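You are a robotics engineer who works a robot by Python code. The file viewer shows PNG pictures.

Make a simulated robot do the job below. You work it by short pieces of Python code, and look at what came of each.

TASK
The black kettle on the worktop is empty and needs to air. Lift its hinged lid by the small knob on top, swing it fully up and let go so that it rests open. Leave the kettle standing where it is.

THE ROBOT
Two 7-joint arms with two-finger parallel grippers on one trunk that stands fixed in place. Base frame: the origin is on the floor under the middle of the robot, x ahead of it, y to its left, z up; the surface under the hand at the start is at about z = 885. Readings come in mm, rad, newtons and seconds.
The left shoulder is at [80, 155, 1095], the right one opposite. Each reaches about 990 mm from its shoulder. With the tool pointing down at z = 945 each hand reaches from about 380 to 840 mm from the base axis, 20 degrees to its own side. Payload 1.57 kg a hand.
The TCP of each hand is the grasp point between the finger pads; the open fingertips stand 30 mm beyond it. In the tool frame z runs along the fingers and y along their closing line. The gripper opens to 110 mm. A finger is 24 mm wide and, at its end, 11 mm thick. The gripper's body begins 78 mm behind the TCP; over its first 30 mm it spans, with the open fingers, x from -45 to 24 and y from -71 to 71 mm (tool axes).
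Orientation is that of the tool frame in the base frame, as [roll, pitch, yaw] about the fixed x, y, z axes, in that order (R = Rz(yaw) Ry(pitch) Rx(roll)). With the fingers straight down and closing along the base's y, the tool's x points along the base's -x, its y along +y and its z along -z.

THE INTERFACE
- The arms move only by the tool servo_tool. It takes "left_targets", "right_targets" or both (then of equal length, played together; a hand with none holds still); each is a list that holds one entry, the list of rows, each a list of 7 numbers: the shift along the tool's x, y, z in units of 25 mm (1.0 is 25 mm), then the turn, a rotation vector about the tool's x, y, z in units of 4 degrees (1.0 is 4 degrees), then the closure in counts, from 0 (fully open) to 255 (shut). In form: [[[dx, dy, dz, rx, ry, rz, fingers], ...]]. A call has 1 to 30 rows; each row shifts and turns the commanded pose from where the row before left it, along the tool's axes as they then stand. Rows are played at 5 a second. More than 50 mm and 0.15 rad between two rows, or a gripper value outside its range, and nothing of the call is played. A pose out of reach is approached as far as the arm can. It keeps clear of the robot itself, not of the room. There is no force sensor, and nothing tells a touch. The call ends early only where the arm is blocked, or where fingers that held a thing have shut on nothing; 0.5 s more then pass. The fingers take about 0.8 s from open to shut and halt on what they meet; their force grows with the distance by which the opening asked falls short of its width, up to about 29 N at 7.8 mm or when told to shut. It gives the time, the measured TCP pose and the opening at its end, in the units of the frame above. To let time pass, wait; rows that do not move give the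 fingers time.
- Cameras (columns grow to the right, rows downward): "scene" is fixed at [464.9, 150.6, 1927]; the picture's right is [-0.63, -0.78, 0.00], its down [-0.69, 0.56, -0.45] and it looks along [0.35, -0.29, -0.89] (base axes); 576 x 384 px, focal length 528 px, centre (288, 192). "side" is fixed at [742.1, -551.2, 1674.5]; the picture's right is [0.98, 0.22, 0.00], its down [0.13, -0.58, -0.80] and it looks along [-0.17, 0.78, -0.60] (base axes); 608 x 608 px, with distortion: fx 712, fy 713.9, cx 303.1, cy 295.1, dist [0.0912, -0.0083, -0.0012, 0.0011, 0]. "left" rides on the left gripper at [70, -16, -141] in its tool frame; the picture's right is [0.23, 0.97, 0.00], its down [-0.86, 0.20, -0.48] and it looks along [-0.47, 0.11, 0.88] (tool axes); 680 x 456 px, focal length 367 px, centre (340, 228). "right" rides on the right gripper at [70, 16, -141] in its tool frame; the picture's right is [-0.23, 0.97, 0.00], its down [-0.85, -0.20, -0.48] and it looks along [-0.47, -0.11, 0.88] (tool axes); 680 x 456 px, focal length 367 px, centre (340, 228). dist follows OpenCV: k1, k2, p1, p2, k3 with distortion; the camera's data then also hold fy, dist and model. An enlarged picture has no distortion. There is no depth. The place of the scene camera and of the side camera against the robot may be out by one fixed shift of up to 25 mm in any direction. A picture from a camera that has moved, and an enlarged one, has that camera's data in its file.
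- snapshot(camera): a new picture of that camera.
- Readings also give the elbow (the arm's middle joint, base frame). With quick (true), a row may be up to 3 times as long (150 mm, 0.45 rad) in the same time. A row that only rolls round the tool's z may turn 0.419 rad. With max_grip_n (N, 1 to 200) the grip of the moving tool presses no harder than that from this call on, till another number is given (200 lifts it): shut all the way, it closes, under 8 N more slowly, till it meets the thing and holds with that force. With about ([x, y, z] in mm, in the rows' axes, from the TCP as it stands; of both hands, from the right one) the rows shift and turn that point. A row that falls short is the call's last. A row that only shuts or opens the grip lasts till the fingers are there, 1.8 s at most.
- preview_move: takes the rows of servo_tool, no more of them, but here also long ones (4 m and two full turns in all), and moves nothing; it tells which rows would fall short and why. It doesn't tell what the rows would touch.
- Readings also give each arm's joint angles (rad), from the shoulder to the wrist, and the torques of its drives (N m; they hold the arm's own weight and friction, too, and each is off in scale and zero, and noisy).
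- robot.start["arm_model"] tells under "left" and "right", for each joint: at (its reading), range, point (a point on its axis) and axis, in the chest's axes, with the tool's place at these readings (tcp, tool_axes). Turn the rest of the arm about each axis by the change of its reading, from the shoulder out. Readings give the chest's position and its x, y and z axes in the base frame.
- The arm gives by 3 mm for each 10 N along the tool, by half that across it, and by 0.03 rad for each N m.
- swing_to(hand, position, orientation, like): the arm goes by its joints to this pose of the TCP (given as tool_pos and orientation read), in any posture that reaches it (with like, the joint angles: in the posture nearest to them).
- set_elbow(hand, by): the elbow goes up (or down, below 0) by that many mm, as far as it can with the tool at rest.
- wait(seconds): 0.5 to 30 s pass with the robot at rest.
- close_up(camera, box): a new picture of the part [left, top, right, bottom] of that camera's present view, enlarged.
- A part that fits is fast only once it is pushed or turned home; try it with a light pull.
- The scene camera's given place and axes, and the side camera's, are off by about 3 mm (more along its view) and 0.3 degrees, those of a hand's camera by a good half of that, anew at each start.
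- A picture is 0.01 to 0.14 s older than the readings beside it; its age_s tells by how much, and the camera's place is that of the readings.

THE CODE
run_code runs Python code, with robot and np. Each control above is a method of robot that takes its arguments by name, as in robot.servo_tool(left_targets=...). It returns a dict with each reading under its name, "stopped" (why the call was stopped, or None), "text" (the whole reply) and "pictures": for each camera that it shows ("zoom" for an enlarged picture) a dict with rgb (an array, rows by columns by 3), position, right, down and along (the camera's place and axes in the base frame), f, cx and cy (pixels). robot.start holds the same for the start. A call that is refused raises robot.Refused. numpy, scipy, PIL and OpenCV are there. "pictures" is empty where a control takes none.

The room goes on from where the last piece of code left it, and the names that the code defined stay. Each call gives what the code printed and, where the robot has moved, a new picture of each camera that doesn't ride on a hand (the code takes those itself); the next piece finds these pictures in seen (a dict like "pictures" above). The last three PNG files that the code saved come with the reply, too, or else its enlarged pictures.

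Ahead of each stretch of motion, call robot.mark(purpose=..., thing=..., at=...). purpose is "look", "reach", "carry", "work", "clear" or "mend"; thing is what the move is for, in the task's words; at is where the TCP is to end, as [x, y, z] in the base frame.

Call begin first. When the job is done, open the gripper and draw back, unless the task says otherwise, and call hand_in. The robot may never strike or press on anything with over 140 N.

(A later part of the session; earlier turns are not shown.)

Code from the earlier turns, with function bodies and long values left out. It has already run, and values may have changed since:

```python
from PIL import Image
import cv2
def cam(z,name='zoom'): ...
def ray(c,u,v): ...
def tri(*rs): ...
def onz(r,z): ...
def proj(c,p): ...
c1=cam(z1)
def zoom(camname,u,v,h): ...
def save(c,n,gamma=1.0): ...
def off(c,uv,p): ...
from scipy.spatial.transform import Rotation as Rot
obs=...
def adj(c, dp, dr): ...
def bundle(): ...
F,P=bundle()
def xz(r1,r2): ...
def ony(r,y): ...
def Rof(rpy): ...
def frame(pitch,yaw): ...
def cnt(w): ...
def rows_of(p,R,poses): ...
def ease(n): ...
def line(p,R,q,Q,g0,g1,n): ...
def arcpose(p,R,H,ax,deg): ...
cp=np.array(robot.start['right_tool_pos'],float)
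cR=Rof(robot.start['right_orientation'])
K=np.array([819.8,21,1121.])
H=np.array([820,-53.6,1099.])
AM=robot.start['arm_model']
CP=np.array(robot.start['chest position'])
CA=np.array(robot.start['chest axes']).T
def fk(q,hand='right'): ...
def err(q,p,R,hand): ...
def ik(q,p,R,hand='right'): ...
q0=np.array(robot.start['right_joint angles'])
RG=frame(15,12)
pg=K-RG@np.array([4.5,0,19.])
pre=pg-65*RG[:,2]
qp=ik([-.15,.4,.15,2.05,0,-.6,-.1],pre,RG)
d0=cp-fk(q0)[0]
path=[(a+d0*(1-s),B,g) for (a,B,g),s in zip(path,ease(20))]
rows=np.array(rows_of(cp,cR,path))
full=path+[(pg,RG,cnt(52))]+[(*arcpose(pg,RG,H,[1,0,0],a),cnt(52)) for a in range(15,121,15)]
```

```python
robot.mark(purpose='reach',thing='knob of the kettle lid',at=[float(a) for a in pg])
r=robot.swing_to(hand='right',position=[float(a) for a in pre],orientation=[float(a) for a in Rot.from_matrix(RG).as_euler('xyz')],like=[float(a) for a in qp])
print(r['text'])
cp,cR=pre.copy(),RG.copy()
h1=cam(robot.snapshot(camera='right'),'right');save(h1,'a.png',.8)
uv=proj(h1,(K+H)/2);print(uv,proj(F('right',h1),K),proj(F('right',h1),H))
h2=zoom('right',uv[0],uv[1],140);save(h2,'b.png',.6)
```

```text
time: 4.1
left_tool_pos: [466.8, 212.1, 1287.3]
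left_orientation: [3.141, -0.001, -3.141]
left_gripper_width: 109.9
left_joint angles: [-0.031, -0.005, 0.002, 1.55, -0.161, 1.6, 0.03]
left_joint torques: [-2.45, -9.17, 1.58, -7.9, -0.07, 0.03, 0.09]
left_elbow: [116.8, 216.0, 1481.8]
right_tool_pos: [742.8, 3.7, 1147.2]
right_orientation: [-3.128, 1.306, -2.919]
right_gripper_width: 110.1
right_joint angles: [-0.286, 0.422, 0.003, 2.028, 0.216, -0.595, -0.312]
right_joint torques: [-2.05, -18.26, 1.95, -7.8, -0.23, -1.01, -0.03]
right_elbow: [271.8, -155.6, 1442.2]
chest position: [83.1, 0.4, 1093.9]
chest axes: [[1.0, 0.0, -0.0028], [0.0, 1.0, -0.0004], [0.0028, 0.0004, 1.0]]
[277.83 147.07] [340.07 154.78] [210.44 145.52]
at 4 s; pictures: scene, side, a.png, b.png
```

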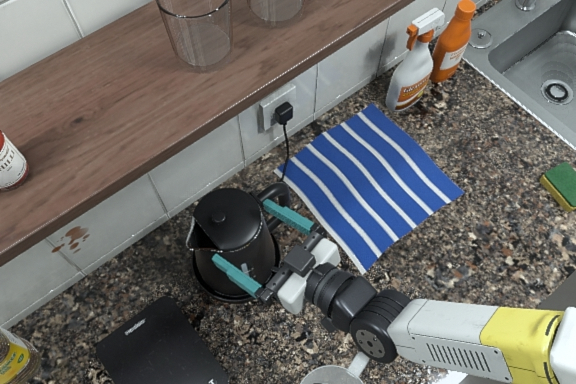

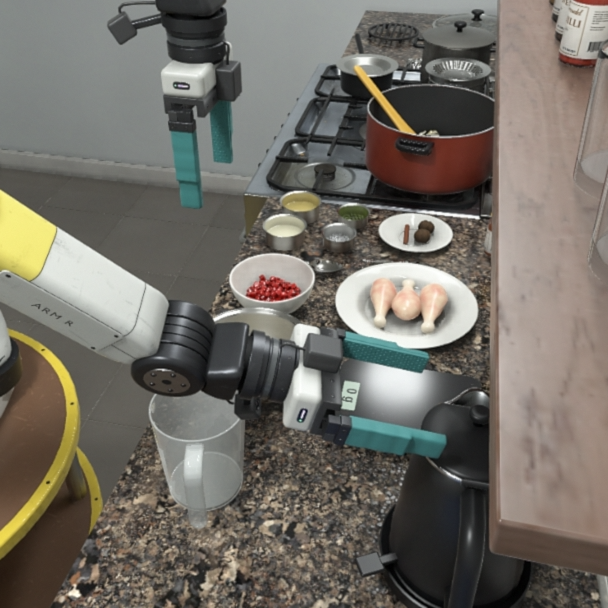

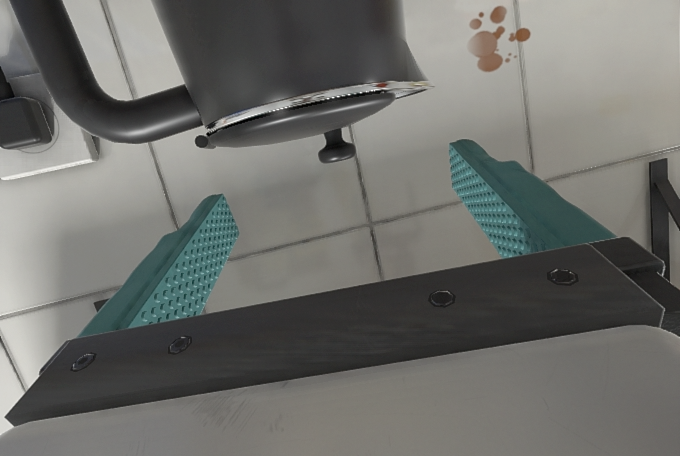

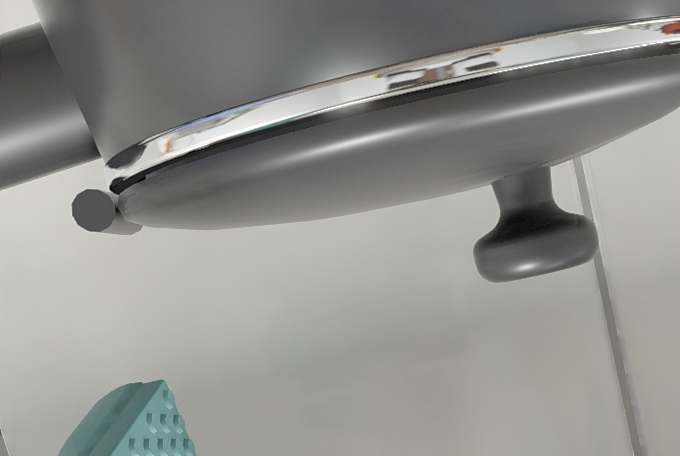

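```python
obs['knob'].append(('right',h2,536,247));obs['hingeA'].append(('right',h2,94,210))
F,P=bundle()
def onx(r,x):
    o,d=r;return o+d*(x-o[0])/d[0]
H2=F('right',h2)
for n,uv in {'kl':(474,257),'kr':(599,236),'ktop':(541,275),'lid':(522,173),'kc':(536,247)}.items():print(n,onx(ray(H2,*uv),P['knob'][0]),onx(ray(h2,*uv),P['knob'][0]))
print('hinge',onx(ray(H2,94,210),P['hingeA'][0]),onx(ray(h2,94,210),P['hingeA'][0]))
mp=np.array(r['right_tool_pos']);mR=Rof(r['right_orientation'])
print(np.degrees(Rot.from_matrix(mR@cR.T).as_rotvec()))
for x in(12,-12):
  for y in(-55,55):print(x,y,proj(h1,mp+mR@[x,y,30]),proj(F('right',h1),mp+mR@[x,y,30]))
print(proj(h2,mp+mR@[12,-55,30]),proj(H2,mp+mR@[12,-55,30]))
v1=zoom('scene',245,230,100);v2=zoom('side',440,410,130)
def draw(c,n,pts,fn,g=.7):
    a=(255*(c['rgb']/255.)**g).astype(np.uint8).copy();C=F(n,c)
    for p in pts:
        u=proj(C,p);cv2.drawMarker(a,(int(round(u[0])),int(round(u[1]))),(255,0,0),cv2.MARKER_CROSS,9,1)
    Image.fromarray(a).save(fn)
tips=[mp+mR@[x,y,30] for x in(12,-12) for y in(-55,55)]
draw(v1,'scene',tips+[P['knob'],P['hingeA']],'a.png');draw(v2,'side',tips+[P['knob'],P['hingeA']],'b.png')
h3=zoom('right',340,180,190);draw(h3,'right',tips+[P['knob'],P['hingeA']],'c.png')
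```

```text
10.582930137435351 [[ 0.11  1.62  1.89 -4.3   4.96  1.43]
 [ 1.27 -0.7  -3.14  1.43  2.86  1.21]
 [-0.46  2.26  0.28 -3.73 -0.73 -0.26]
 [ 1.58 -1.25  2.23  3.15 -0.79 -2.76]] [ 8.61  9.05 -2.39]
f1 [ 467.2   266.71 1257.41] [1.07 1.38 1.13]
f2 [ 467.05  145.66 1257.43] [1.   1.33 1.1 ]
f3 [ 474.85 -140.1  1312.23] [1.17 1.28 1.25]
f4 [ 474.15 -129.2  1313.58] [1.25 1.34 1.47]
towel [ 635.13 -172.45  885.74] [1.52 1.42 2.93]
switch [723.61 -47.65 920.97] [1.66 1.32 2.43]
d1 [641.88 210.12 900.92] [1.46 1.82 2.64]
d2 [665.89 210.29 900.99] [1.52 1.83 2.64]
d3 [641.55 270.15 901.3 ] [1.49 2.04 2.77]
d4 [665.82 270.22 901.47] [1.55 2.04 2.77]
knob [ 820.93   20.58 1120.42] [1.74 1.25 1.2 ]
hingeA [ 807.49  -54.19 1097.56] [1.71 1.28 1.24]
lidcorner [ 780.9    51.26 1097.77] [1.67 1.38 1.49]
kl [ 820.93    8.29 1119.42] [ 820.93    6.58 1120.56]
kr [ 820.93   32.68 1120.77] [ 820.93   31.2  1122.  ]
ktop [ 820.93   20.1  1125.51] [ 820.93   18.48 1126.74]
lid [ 820.93   20.68 1106.25] [ 820.93   19.12 1107.3 ]
kc [ 820.93   20.3  1120.16] [ 820.93   18.7  1121.35]
hinge [ 807.49  -54.26 1097.56] [ 807.49  -56.51 1098.27]
[-0.23  0.12  0.  ]
12 -55 [229.92 193.16] [225.86 196.09]
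12 55 [448.58 144.14] [447.08 147.21]
-12 -55 [246.37 233.41] [242.6  236.71]
-12 55 [452.92 189.96] [451.5  193.47]
[186.64 378.32] [173.43 387.86]
at 4 s; pictures: a.png, b.png, c.png
```

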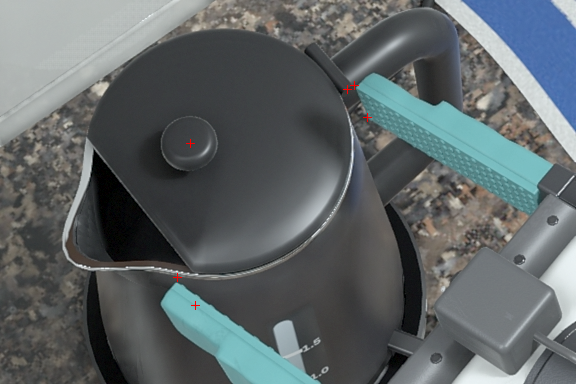

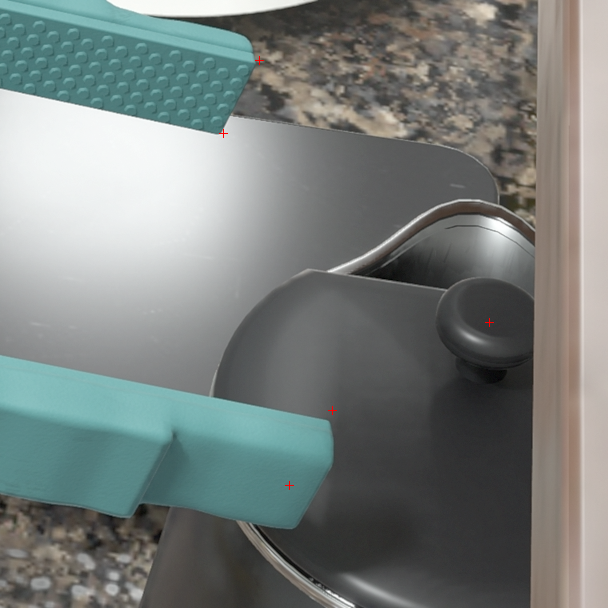

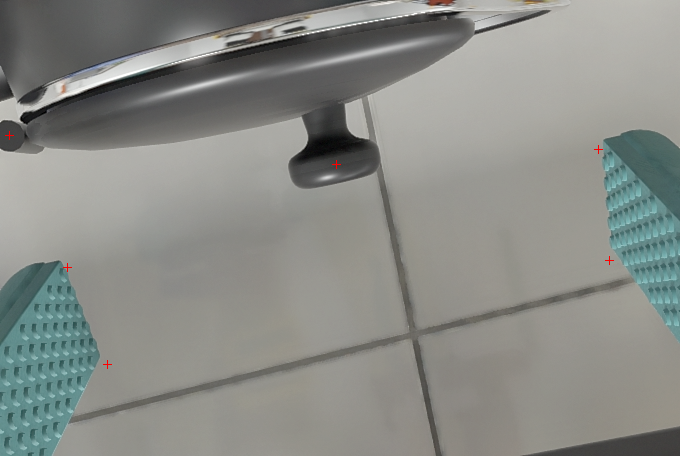

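```python
K=np.array([820.5,20.4,1121.2]);H=np.array([820.5,-54.3,1098.5])
pg=K-RG@np.array([4.2,0,19.])
cp=(mp+pre)/2
def go(path,**kw):
    global cp,cR,mp,mR,r
    r=robot.servo_tool(right_targets=[rows_of(cp,cR,path)],**kw)
    cp,cR=path[-1][0],path[-1][1]
    mp=np.array(r['right_tool_pos']);mR=Rof(r['right_orientation'])
    print('stopped',r['stopped'],'pos',mp,'err',mp-cp,np.degrees(Rot.from_matrix(mR@cR.T).as_rotvec()),'w',r['right_gripper_width'])
    print(r['right_joint angles'],r['right_joint torques'])
robot.mark(purpose='reach',thing='knob of the kettle lid',at=[float(a) for a in pg])
go(line(cp,cR,pg,RG,0,cnt(42),7))
h4=zoom('right',340,190,190);save(h4,'a.png',.6)
v3=zoom('scene',235,225,100);save(v3,'b.png',.7)
v4=zoom('side',440,430,130);save(v4,'c.png',.7)
print(proj(F('right',h4),K),proj(F('right',h4),[807.3,H[1],H[2]]))
```

```text
stopped None pos [ 803.    16.7 1129.8] err [-0.61 -0.11 -0.37] [-0.32  0.05 -0.16] w 42.0
[-0.274, 0.574, -0.002, 1.822, 0.204, -0.543, -0.312] [-2.5, -22.01, 2.32, -7.95, -0.29, -1.17, -0.04]
[329.95 243.78] [-126.66  222.22]
at 6 s; pictures: scene, side, a.png, b.png, c.png
```

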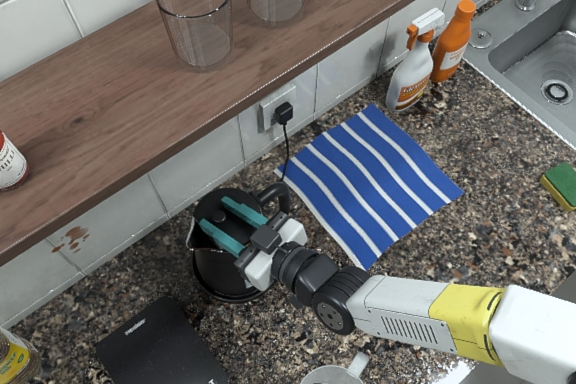

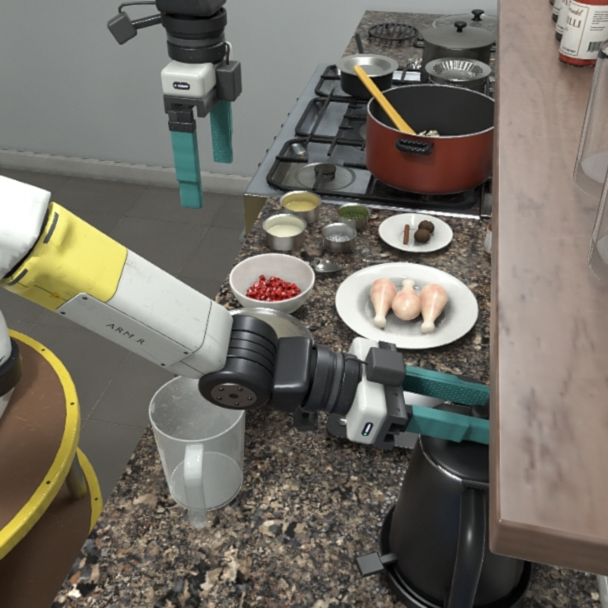

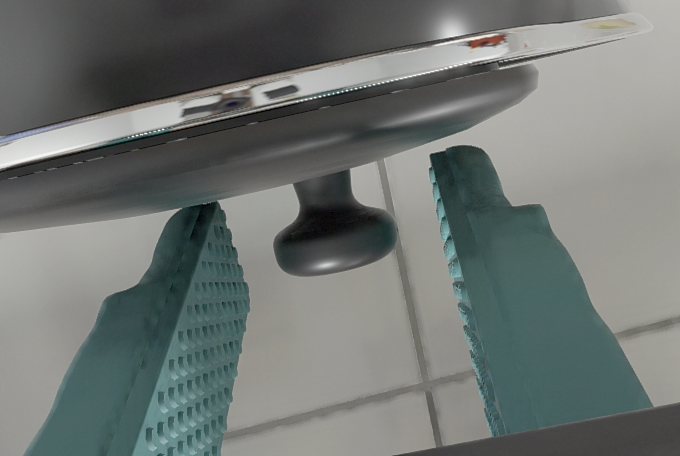

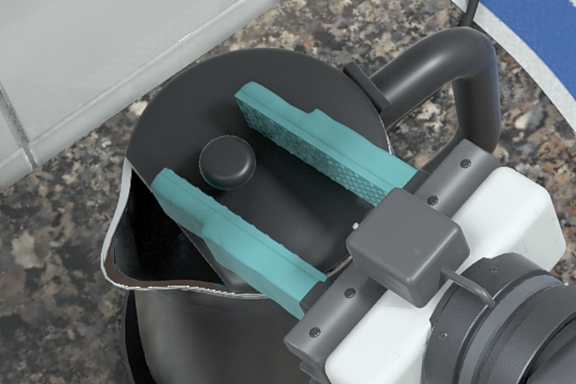

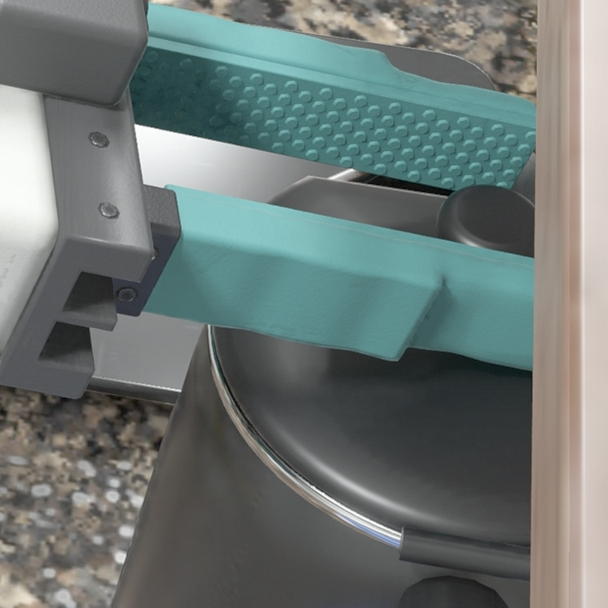

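```python
ref_side=zoom('side',440,530,150)
hb=cam(robot.snapshot(camera='right'),'right')
robot.mark(purpose='reach',thing='knob of the kettle lid',at=[float(a) for a in pg])
go([(cp,cR,255)],max_grip_n=10)
h5=zoom('right',340,190,190);save(h5,'a.png',.6)
h6=zoom('right',240,170,200);save(h6,'b.png',.6)
def shift(a,b,box,m=25):
    l,t,rr,bb=box
    A=cv2.GaussianBlur(cv2.cvtColor(a['rgb'],cv2.COLOR_RGB2GRAY).astype(np.float32),(0,0),1.2);B=cv2.GaussianBlur(cv2.cvtColor(b['rgb'],cv2.COLOR_RGB2GRAY).astype(np.float32),(0,0),1.2)
    S=cv2.matchTemplate(B[t-m:bb+m,l-m:rr+m],A[t:bb,l:rr],cv2.TM_CCOEFF_NORMED);j,i=np.unravel_index(S.argmax(),S.shape)
    def sub(a,b,c):return 0.5*(a-c)/(a-2*b+c)
    try: return np.array([i-m+sub(*S[j,i-1:i+2]),j-m+sub(*S[j-1:j+2,i]),S.max()])
    except Exception: return np.array([i-m,j-m,S.max()])
n=zoom('side',440,530,150);save(n,'c.png',.6)
print(shift(h4,h5,(280,170,390,280)),shift(h4,h5,(160,70,320,140)))
```

```text
stopped None pos [ 803.3   16.2 1131.3] err [-0.31 -0.61  1.13] [-0.1   0.21 -0.02] w 23.4
[-0.272, 0.572, 0.0, 1.82, 0.204, -0.538, -0.309] [-2.31, -21.23, 1.32, -9.02, -0.04, -1.22, -0.05]
[-3.51 -1.55  0.97] [-4.34 -3.9   0.99]
at 8 s; pictures: scene, side, a.png, b.png, c.png
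```

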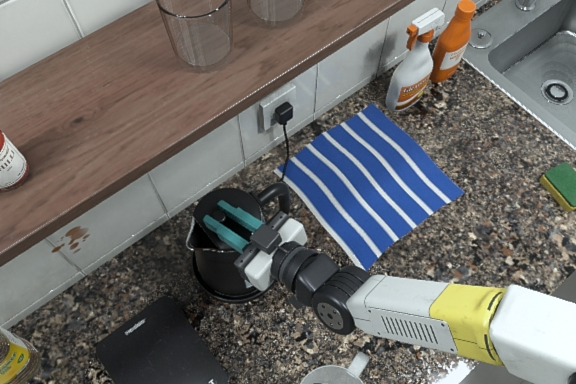

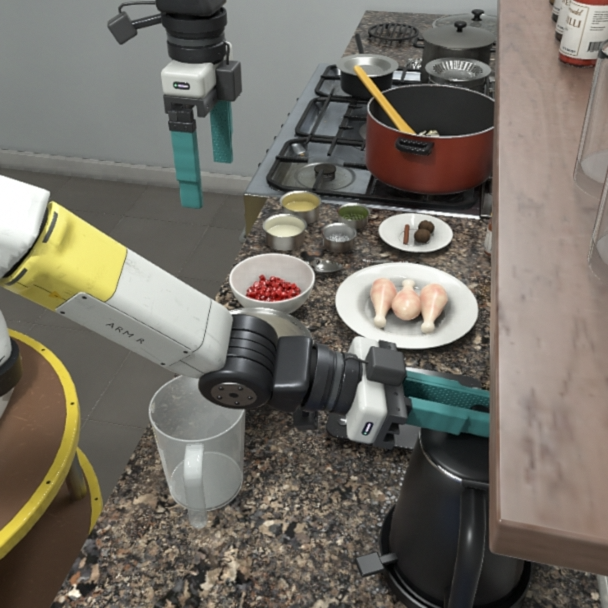

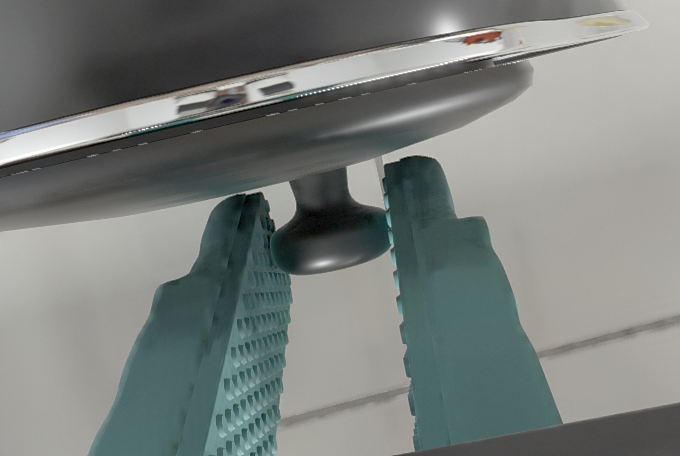

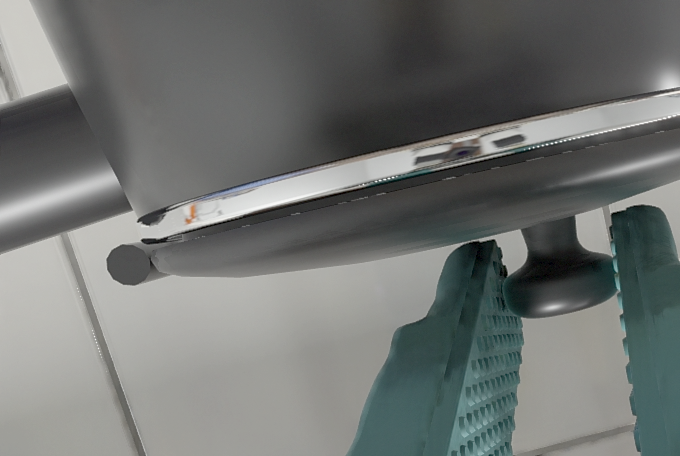

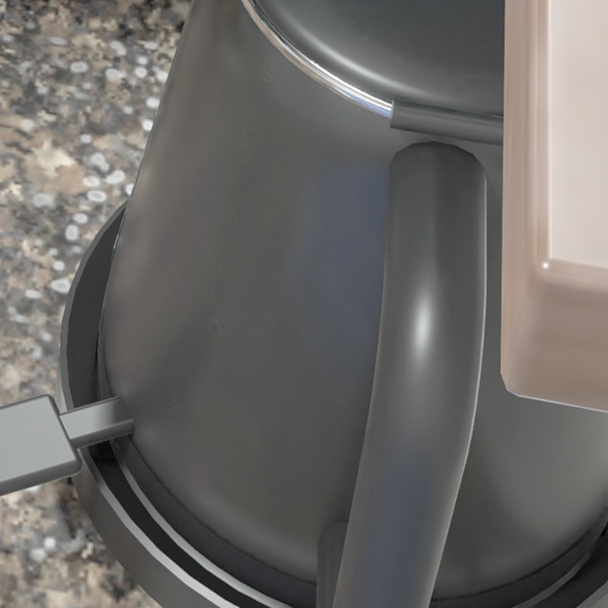

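```python
AX=[1,0,0];ang=0.
def swing(to,n):
    global ang
    path=[(*arcpose(pg,RG,H,AX,ang+(to-ang)*s),255) for s in ease(n)]
    robot.mark(purpose='work',thing='hinged lid of the kettle',at=[float(a) for a in path[-1][0]])
    go(path,max_grip_n=10);ang=to
def look():
    global hA,vA,sA
    hA=zoom('right',240,170,200);save(hA,'a.png',.6)
    sA=zoom('side',440,530,150);save(sA,'b.png',.6)
    vA=cam(robot.close_up(camera='scene',box=[170,165,320,315]));save(vA,'c.png',.7)
    print('in hand: knob',shift(h6,hA,(510,245,612,322)),'hinge',shift(h6,hA,(100,240,160,292)))
    print('side: switch',shift(ref_side,sA,(30,385,140,470)),'handle',shift(ref_side,sA,(370,270,495,400)),'scene: spout',shift(c1,vA,(135,175,185,225)),'gauge',shift(c1,vA,(272,248,325,320)))
swing(45,10);look()
```

```text
stopped None pos [ 804.2  -25.6 1172. ] err [0.59 0.81 0.82] [ 0.23  0.26 -0.1 ] w 23.3
[0.206, 0.585, 0.44, 1.878, -0.192, -0.73, 0.51] [-2.0, -20.76, 4.57, -6.98, -0.22, -1.2, -0.08]
in hand: knob [ 0.32 -1.05  0.93] hinge [1.31 0.18 0.94]
side: switch [-0.08  0.72  0.99] handle [0.34 0.97 1.  ] scene: spout [0.42 0.89 0.97] gauge [0.37 0.25 0.99]
at 10 s; pictures: scene, side, a.png, b.png, c.png
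```

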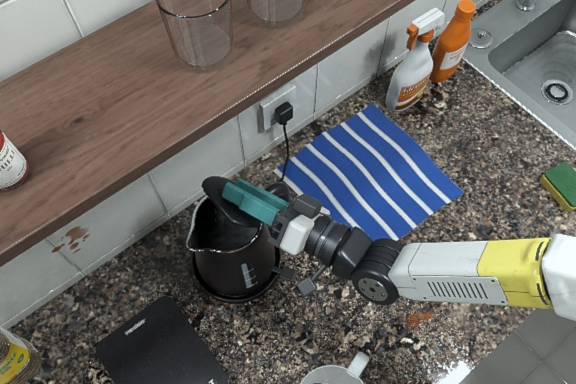

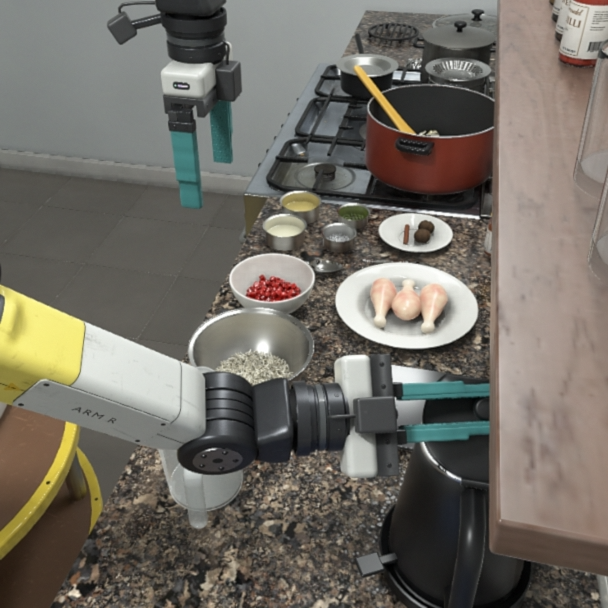

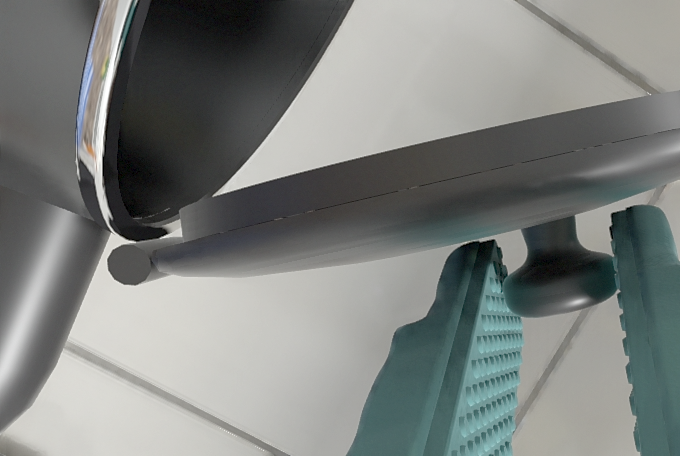

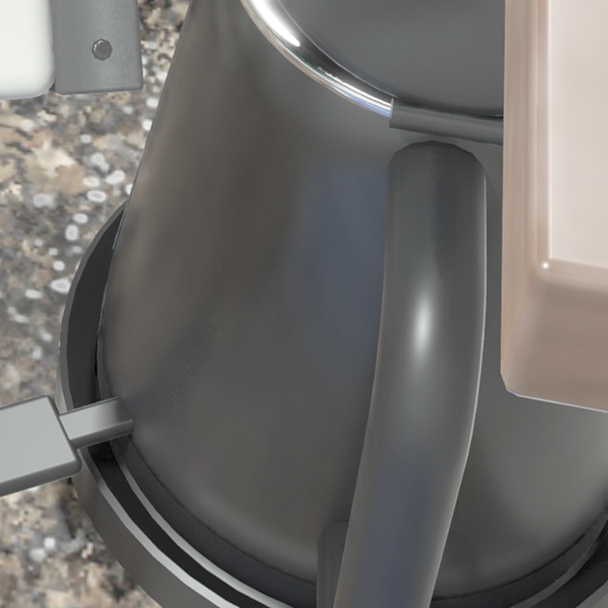

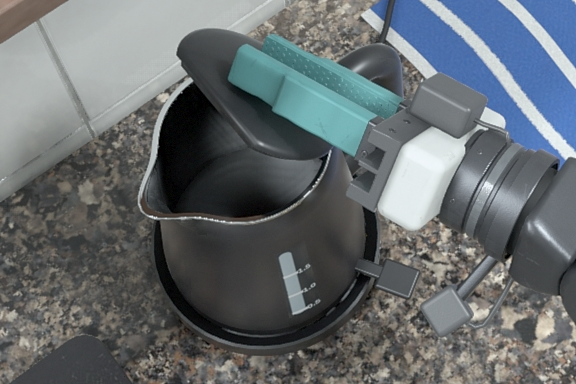

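```python
swing(90,10);look()
```

```text
stopped None pos [ 803.4  -85.3 1171.1] err [-0.21  0.67  1.49] [ 0.22 -0.2   0.29] w 23.3
[0.517, 0.77, 0.724, 1.908, -0.354, -1.026, 1.096] [-1.47, -18.48, 5.26, -3.54, 0.1, -0.1, 0.02]
in hand: knob [-0.27 -1.43  0.87] hinge [ -8.99 -11.88   0.55]
side: switch [-2.26  5.45  0.98] handle [ 3.   25.    0.99] scene: spout [10.66 -8.58  0.58] gauge [ 7.22 -4.17  0.93]
at 12 s; pictures: scene, side, a.png, b.png, c.png
```

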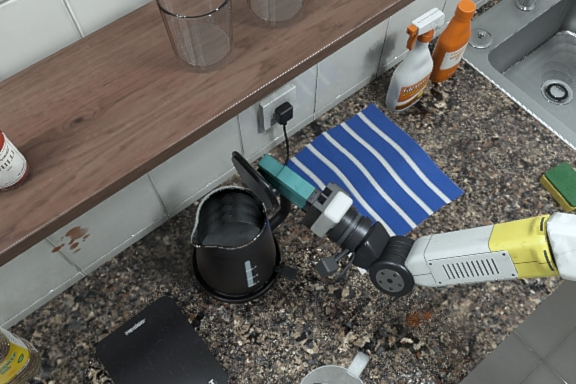

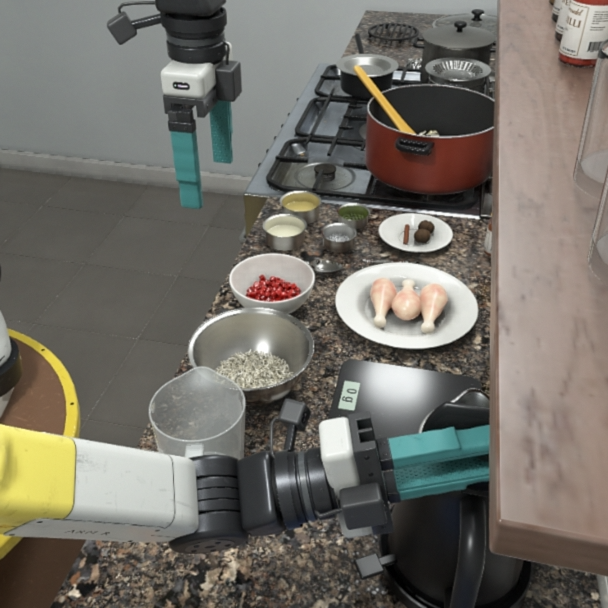

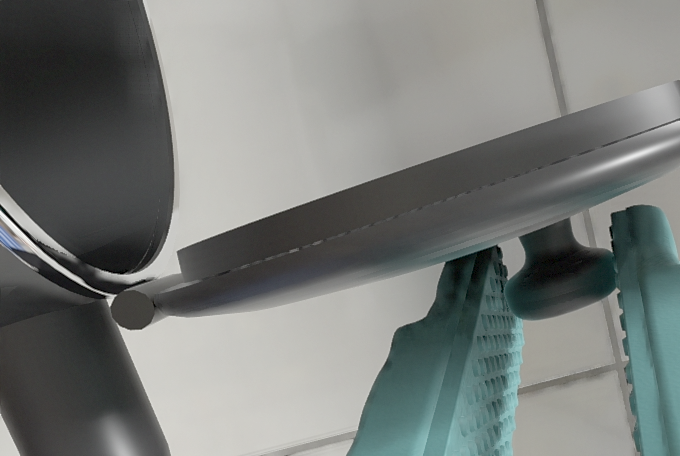

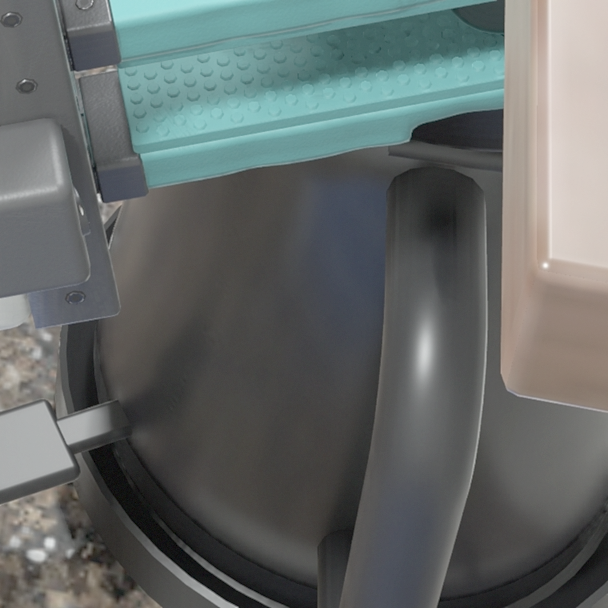

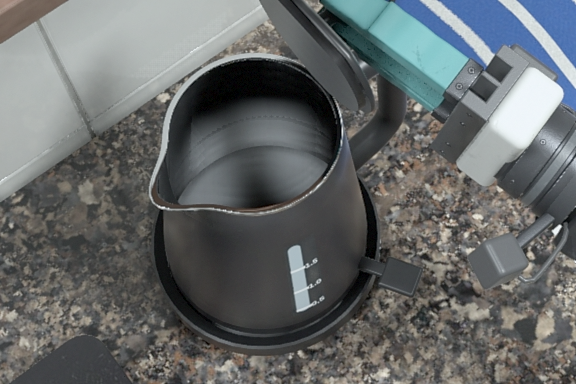

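```python
a0=onx(ray(F('right',h6),129,264),807.4);a1=onx(ray(F('right',hA),133,309),807.4)
k0=onx(ray(F('right',h6),560,284),820.7);k1=onx(ray(F('right',hA),560,284),820.7)
print(a0,a1,k0,k1,np.degrees(np.arctan2(*(k1-a1)[[2,1]])-np.arctan2(*(k0-a0)[[2,1]])))
to=80.7
path=[(*arcpose(pg,RG,H,AX,ang+(to-ang)*s),255) for s in ease(5)]
robot.mark(purpose='mend',thing='hinged lid of the kettle',at=[float(a) for a in path[-1][0]])
go(path,max_grip_n=10);ang=to
look()
```

```text
[ 807.4   -53.87 1098.56] [ 807.4   -60.69 1100.64] [ 820.7    21.2  1121.43] [ 820.7   -76.08 1177.02] 84.45170360502087
stopped None pos [ 803.4  -75.1 1174.5] err [-0.21 -1.03  0.71] [ 0.04  0.   -0.04] w 23.4
[0.469, 0.719, 0.675, 1.908, -0.328, -0.965, 0.984] [-3.44, -19.17, 5.78, -4.18, -0.25, -0.16, -0.12]
in hand: knob [-0.79 -7.86  0.9 ] hinge [  0.63 -12.8    0.6 ]
side: switch [-0.92  2.5   0.99] handle [1.41 1.87 0.99] scene: spout [0.69 1.66 0.83] gauge [1.68 0.32 0.99]
at 14 s; pictures: scene, side, a.png, b.png, c.png
```

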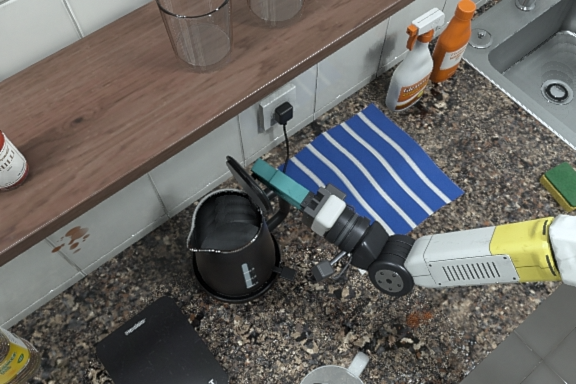

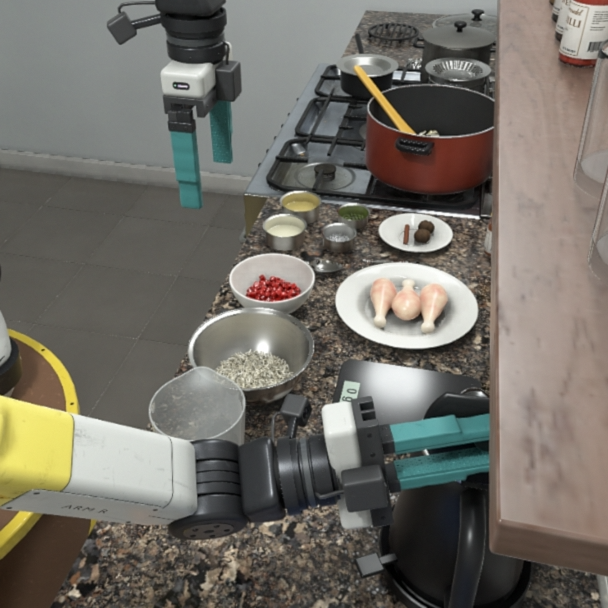

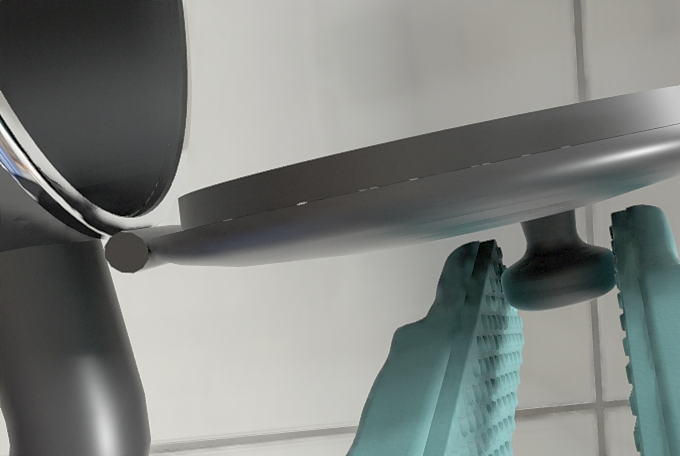

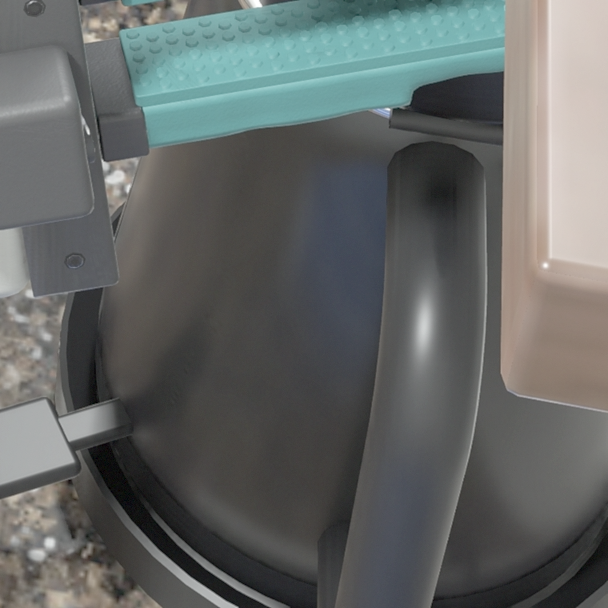

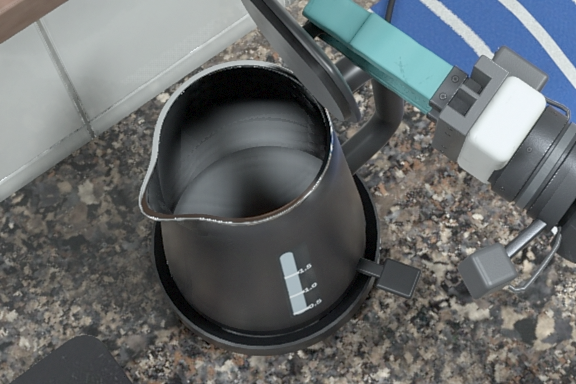

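```python
a2=onx(ray(F('right',hA),127,251),807.4);k2=onx(ray(F('right',hA),559.2,276.1),820.7)
print(a2,k2,'lid angle',np.degrees(np.arctan2(*(k2-a2)[[2,1]])-np.arctan2(*(k0-a0)[[2,1]])))
D=[(q0,robot.start['right_joint torques']),
([-0.286,0.422,0.003,2.028,0.216,-0.595,-0.312],[-2.05,-18.26,1.95,-7.8,-0.23,-1.01,-0.03]),
([-0.274,0.574,-0.002,1.822,0.204,-0.543,-0.312],[-2.5,-22.01,2.32,-7.95,-0.29,-1.17,-0.04]),
([-0.272,0.572,0.0,1.82,0.204,-0.538,-0.309],[-2.31,-21.23,1.32,-9.02,-0.04,-1.22,-0.05]),
([0.206,0.585,0.44,1.878,-0.192,-0.73,0.51],[-2.0,-20.76,4.57,-6.98,-0.22,-1.2,-0.08]),
([0.517,0.77,0.724,1.908,-0.354,-1.026,1.096],[-1.47,-18.48,5.26,-3.54,0.1,-0.1,0.02]),
([0.469,0.719,0.675,1.908,-0.328,-0.965,0.984],[-3.44,-19.17,5.78,-4.18,-0.25,-0.16,-0.12])]
def pts_(q):
    a,B,p=fk(q);return np.array([p[3],p[4],p[5],a+B@[4,0,19]])
def jac(q):
    q=np.array(q,float);return np.stack([(pts_(q+1e-5*e)-pts_(q))/1e-5/1000 for e in np.eye(7)],0)
A=np.vstack([jac(q)[:,:,2] for q,t in D[:5]]);b=np.concatenate([t for q,t in D[:5]])
w=np.linalg.lstsq(A,b,rcond=None)[0];print(w)
W=1/np.array([.6,.6,.4,.4,.12,.12,.1])
for q,t in D:
    J=jac(q);res=np.array(t)-J[:,:,2]@w
    print(res,'force by hand',np.linalg.lstsq(J[:,3,:]*W[:,None],res*W,rcond=None)[0])
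```

```text
[ 807.4   -52.54 1099.13] [ 820.7   -63.84 1176.52] lid angle 81.37054874329195
[22.37 14.18 15.65  4.76]
[ 0.69  0.04  0.18 -0.   -0.06  0.1  -0.1 ] force by hand [-0.34 -0.27 -0.05]
[ 0.84 -0.21  0.19  0.12 -0.03  0.13 -0.03] force by hand [-0.54 -0.17 -0.16]
[ 0.88 -0.78  0.54  0.25 -0.1  -0.03 -0.04] force by hand [-2.28 -0.4   0.84]
[ 1.07 -0.01 -0.48 -0.8   0.15 -0.08 -0.05] force by hand [ 2.71 -0.37 -0.42]
[ 1.42  0.21 -0.13  0.53 -0.02  0.   -0.09] force by hand [-2.46 -1.24 -0.06]
[ 2.09  3.07 -1.94  2.31  0.51  1.02  0.  ] force by hand [-2.66 -1.43 -5.14]
[ 0.08  2.17 -0.89  2.08  0.11  0.99 -0.14] force by hand [-1.29  0.53 -3.84]
at 14 s; pictures: none, as the robot has not moved
```

```python
robot.mark(purpose='clear',thing='knob of the kettle lid',at=[float(a) for a in cp])
hB=hA
go([(cp,cR,cnt(44))])
look()
print(shift(hB,hA,(510,235,612,315)))
```

```text
stopped None pos [ 803.3  -74.5 1173.3] err [-0.31 -0.43 -0.49] [ 0.09  0.07 -0.05] w 44.5
[0.469, 0.719, 0.675, 1.909, -0.326, -0.967, 0.983] [-2.6, -22.14, 7.05, -6.05, -0.3, -1.15, -0.06]
in hand: knob [ 6.09 -4.56  0.9 ] hinge [ 9.74 -9.7   0.62]
side: switch [-0.86  2.44  0.99] handle [1.77 0.07 0.99] scene: spout [0.67 1.61 0.83] gauge [1.65 0.3  0.99]
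[6.28 3.38 0.99]
at 15 s; pictures: scene, side, a.png, b.png, c.png
```

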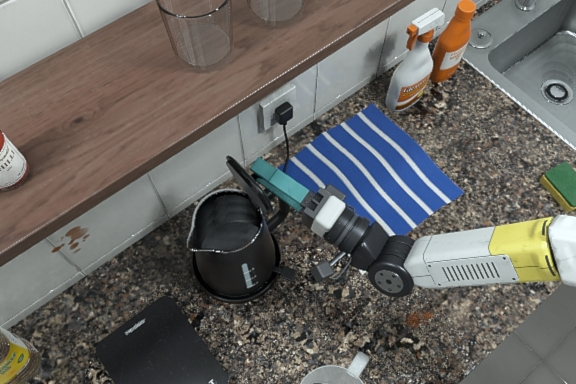

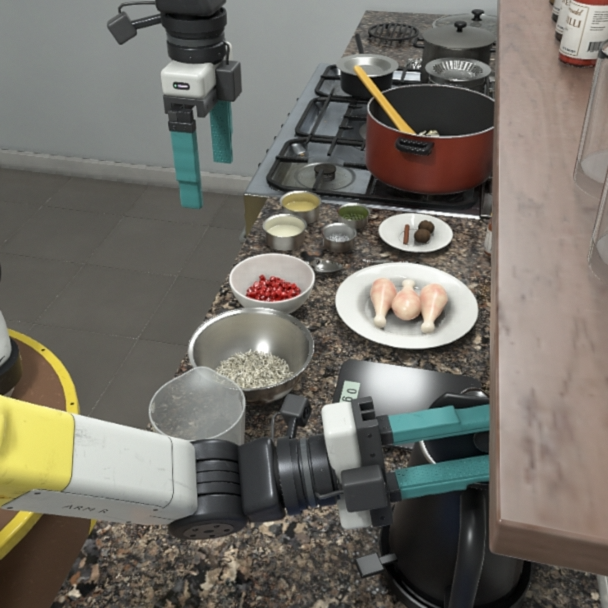

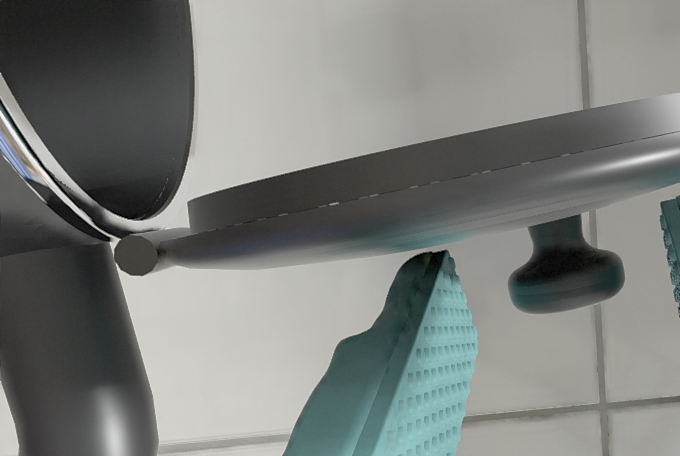

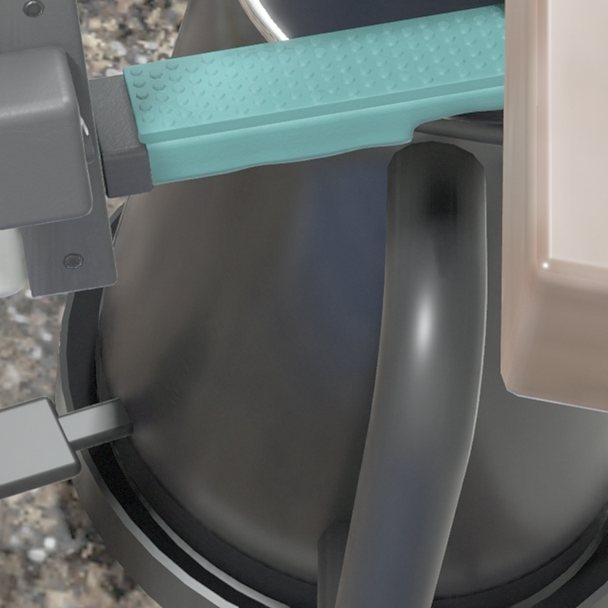

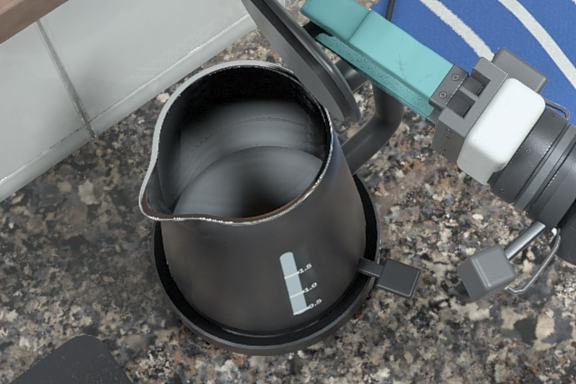

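```python
vB=vA
path=[]
for s in ease(9):
    d=130*s;e=np.clip((d-35)/95,0,1)
    path.append((cp-d*cR[:,2]+np.array([0,0,40])*e**1.5,cR,cnt(44)*(1-np.clip((d-50)/60,0,1))))
pv=robot.preview_move(right_targets=[rows_of(cp,cR,path)])['text'];print(pv)
if 'every row' in pv:
    robot.mark(purpose='clear',thing='kettle',at=[float(a) for a in path[-1][0]])
    go(path)
    vA=cam(robot.close_up(camera='scene',box=[170,165,320,315]))
    print('lid',shift(vB,vA,(255,26,310,80)),'gauge',shift(c1,vA,(272,248,325,320)),'switch',shift(c1,vA,(372,255,422,300)))
    save(zoom('scene',245,228,170),'a.png',.7);save(zoom('side',460,490,235),'b.png',.7);save(cam(robot.snapshot(camera='right'),'right'),'c.png',.7)
```

```text
every row is in reach
stopped None pos [ 680.7 -114.2 1193.6] err [-0.09 -2.71  0.13] [ 0.15  0.49 -0.13] w 109.9
[0.67, 0.44, 0.726, 2.302, -0.361, -1.114, 1.103] [-1.6, -15.97, 5.19, -5.78, -0.43, -1.15, 0.03]
lid [-0.16 -0.02  0.99] gauge [1.56 0.28 0.99] switch [ 0.44 -0.51  0.91]
at 17 s; pictures: scene, side, a.png, b.png, c.png
```

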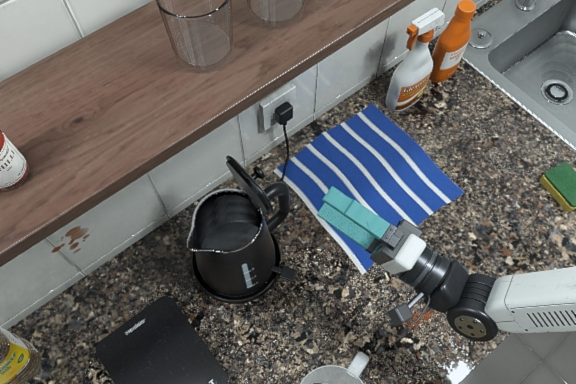

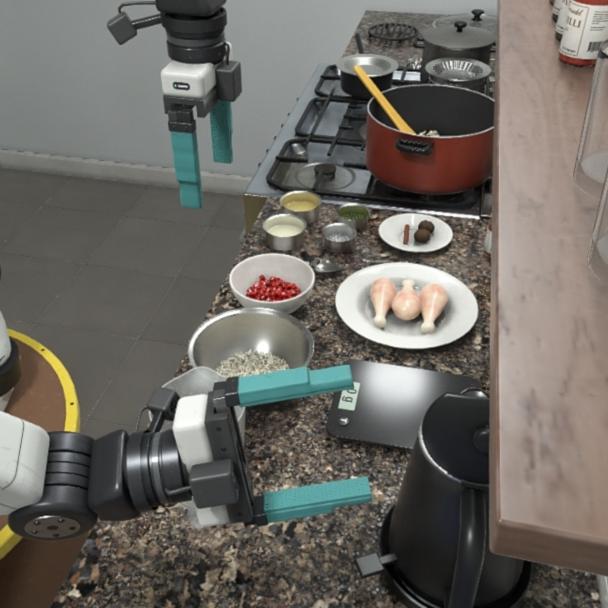

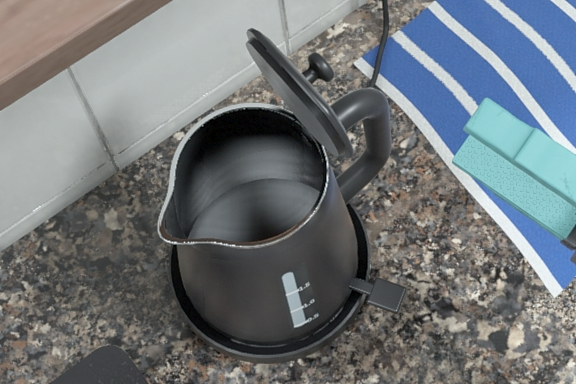

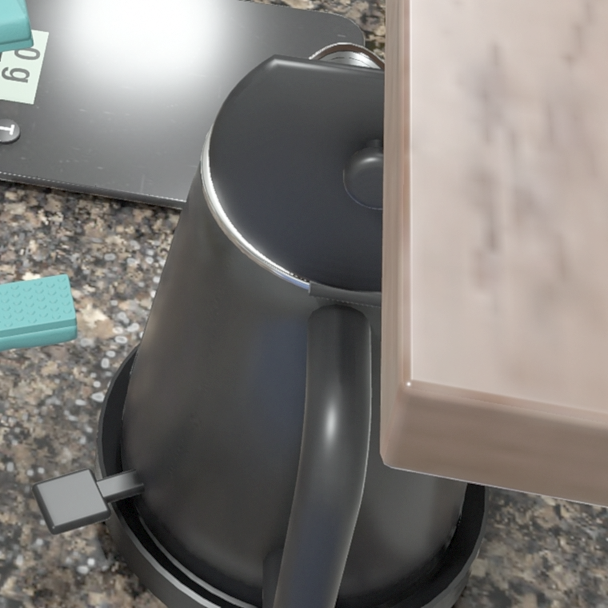

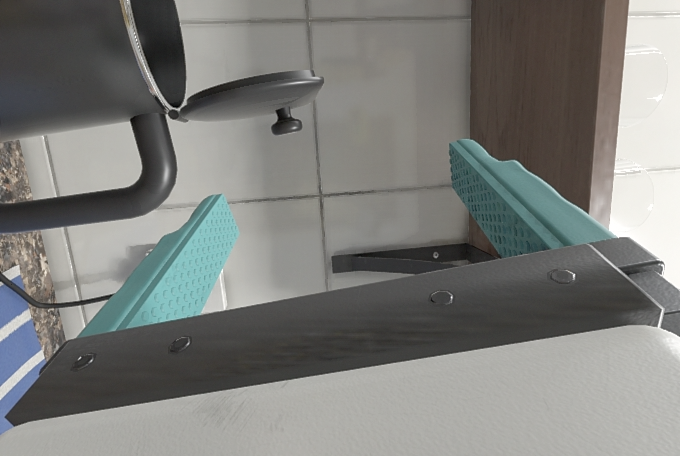

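Request:
hand_in()

```text
Handed in.
```

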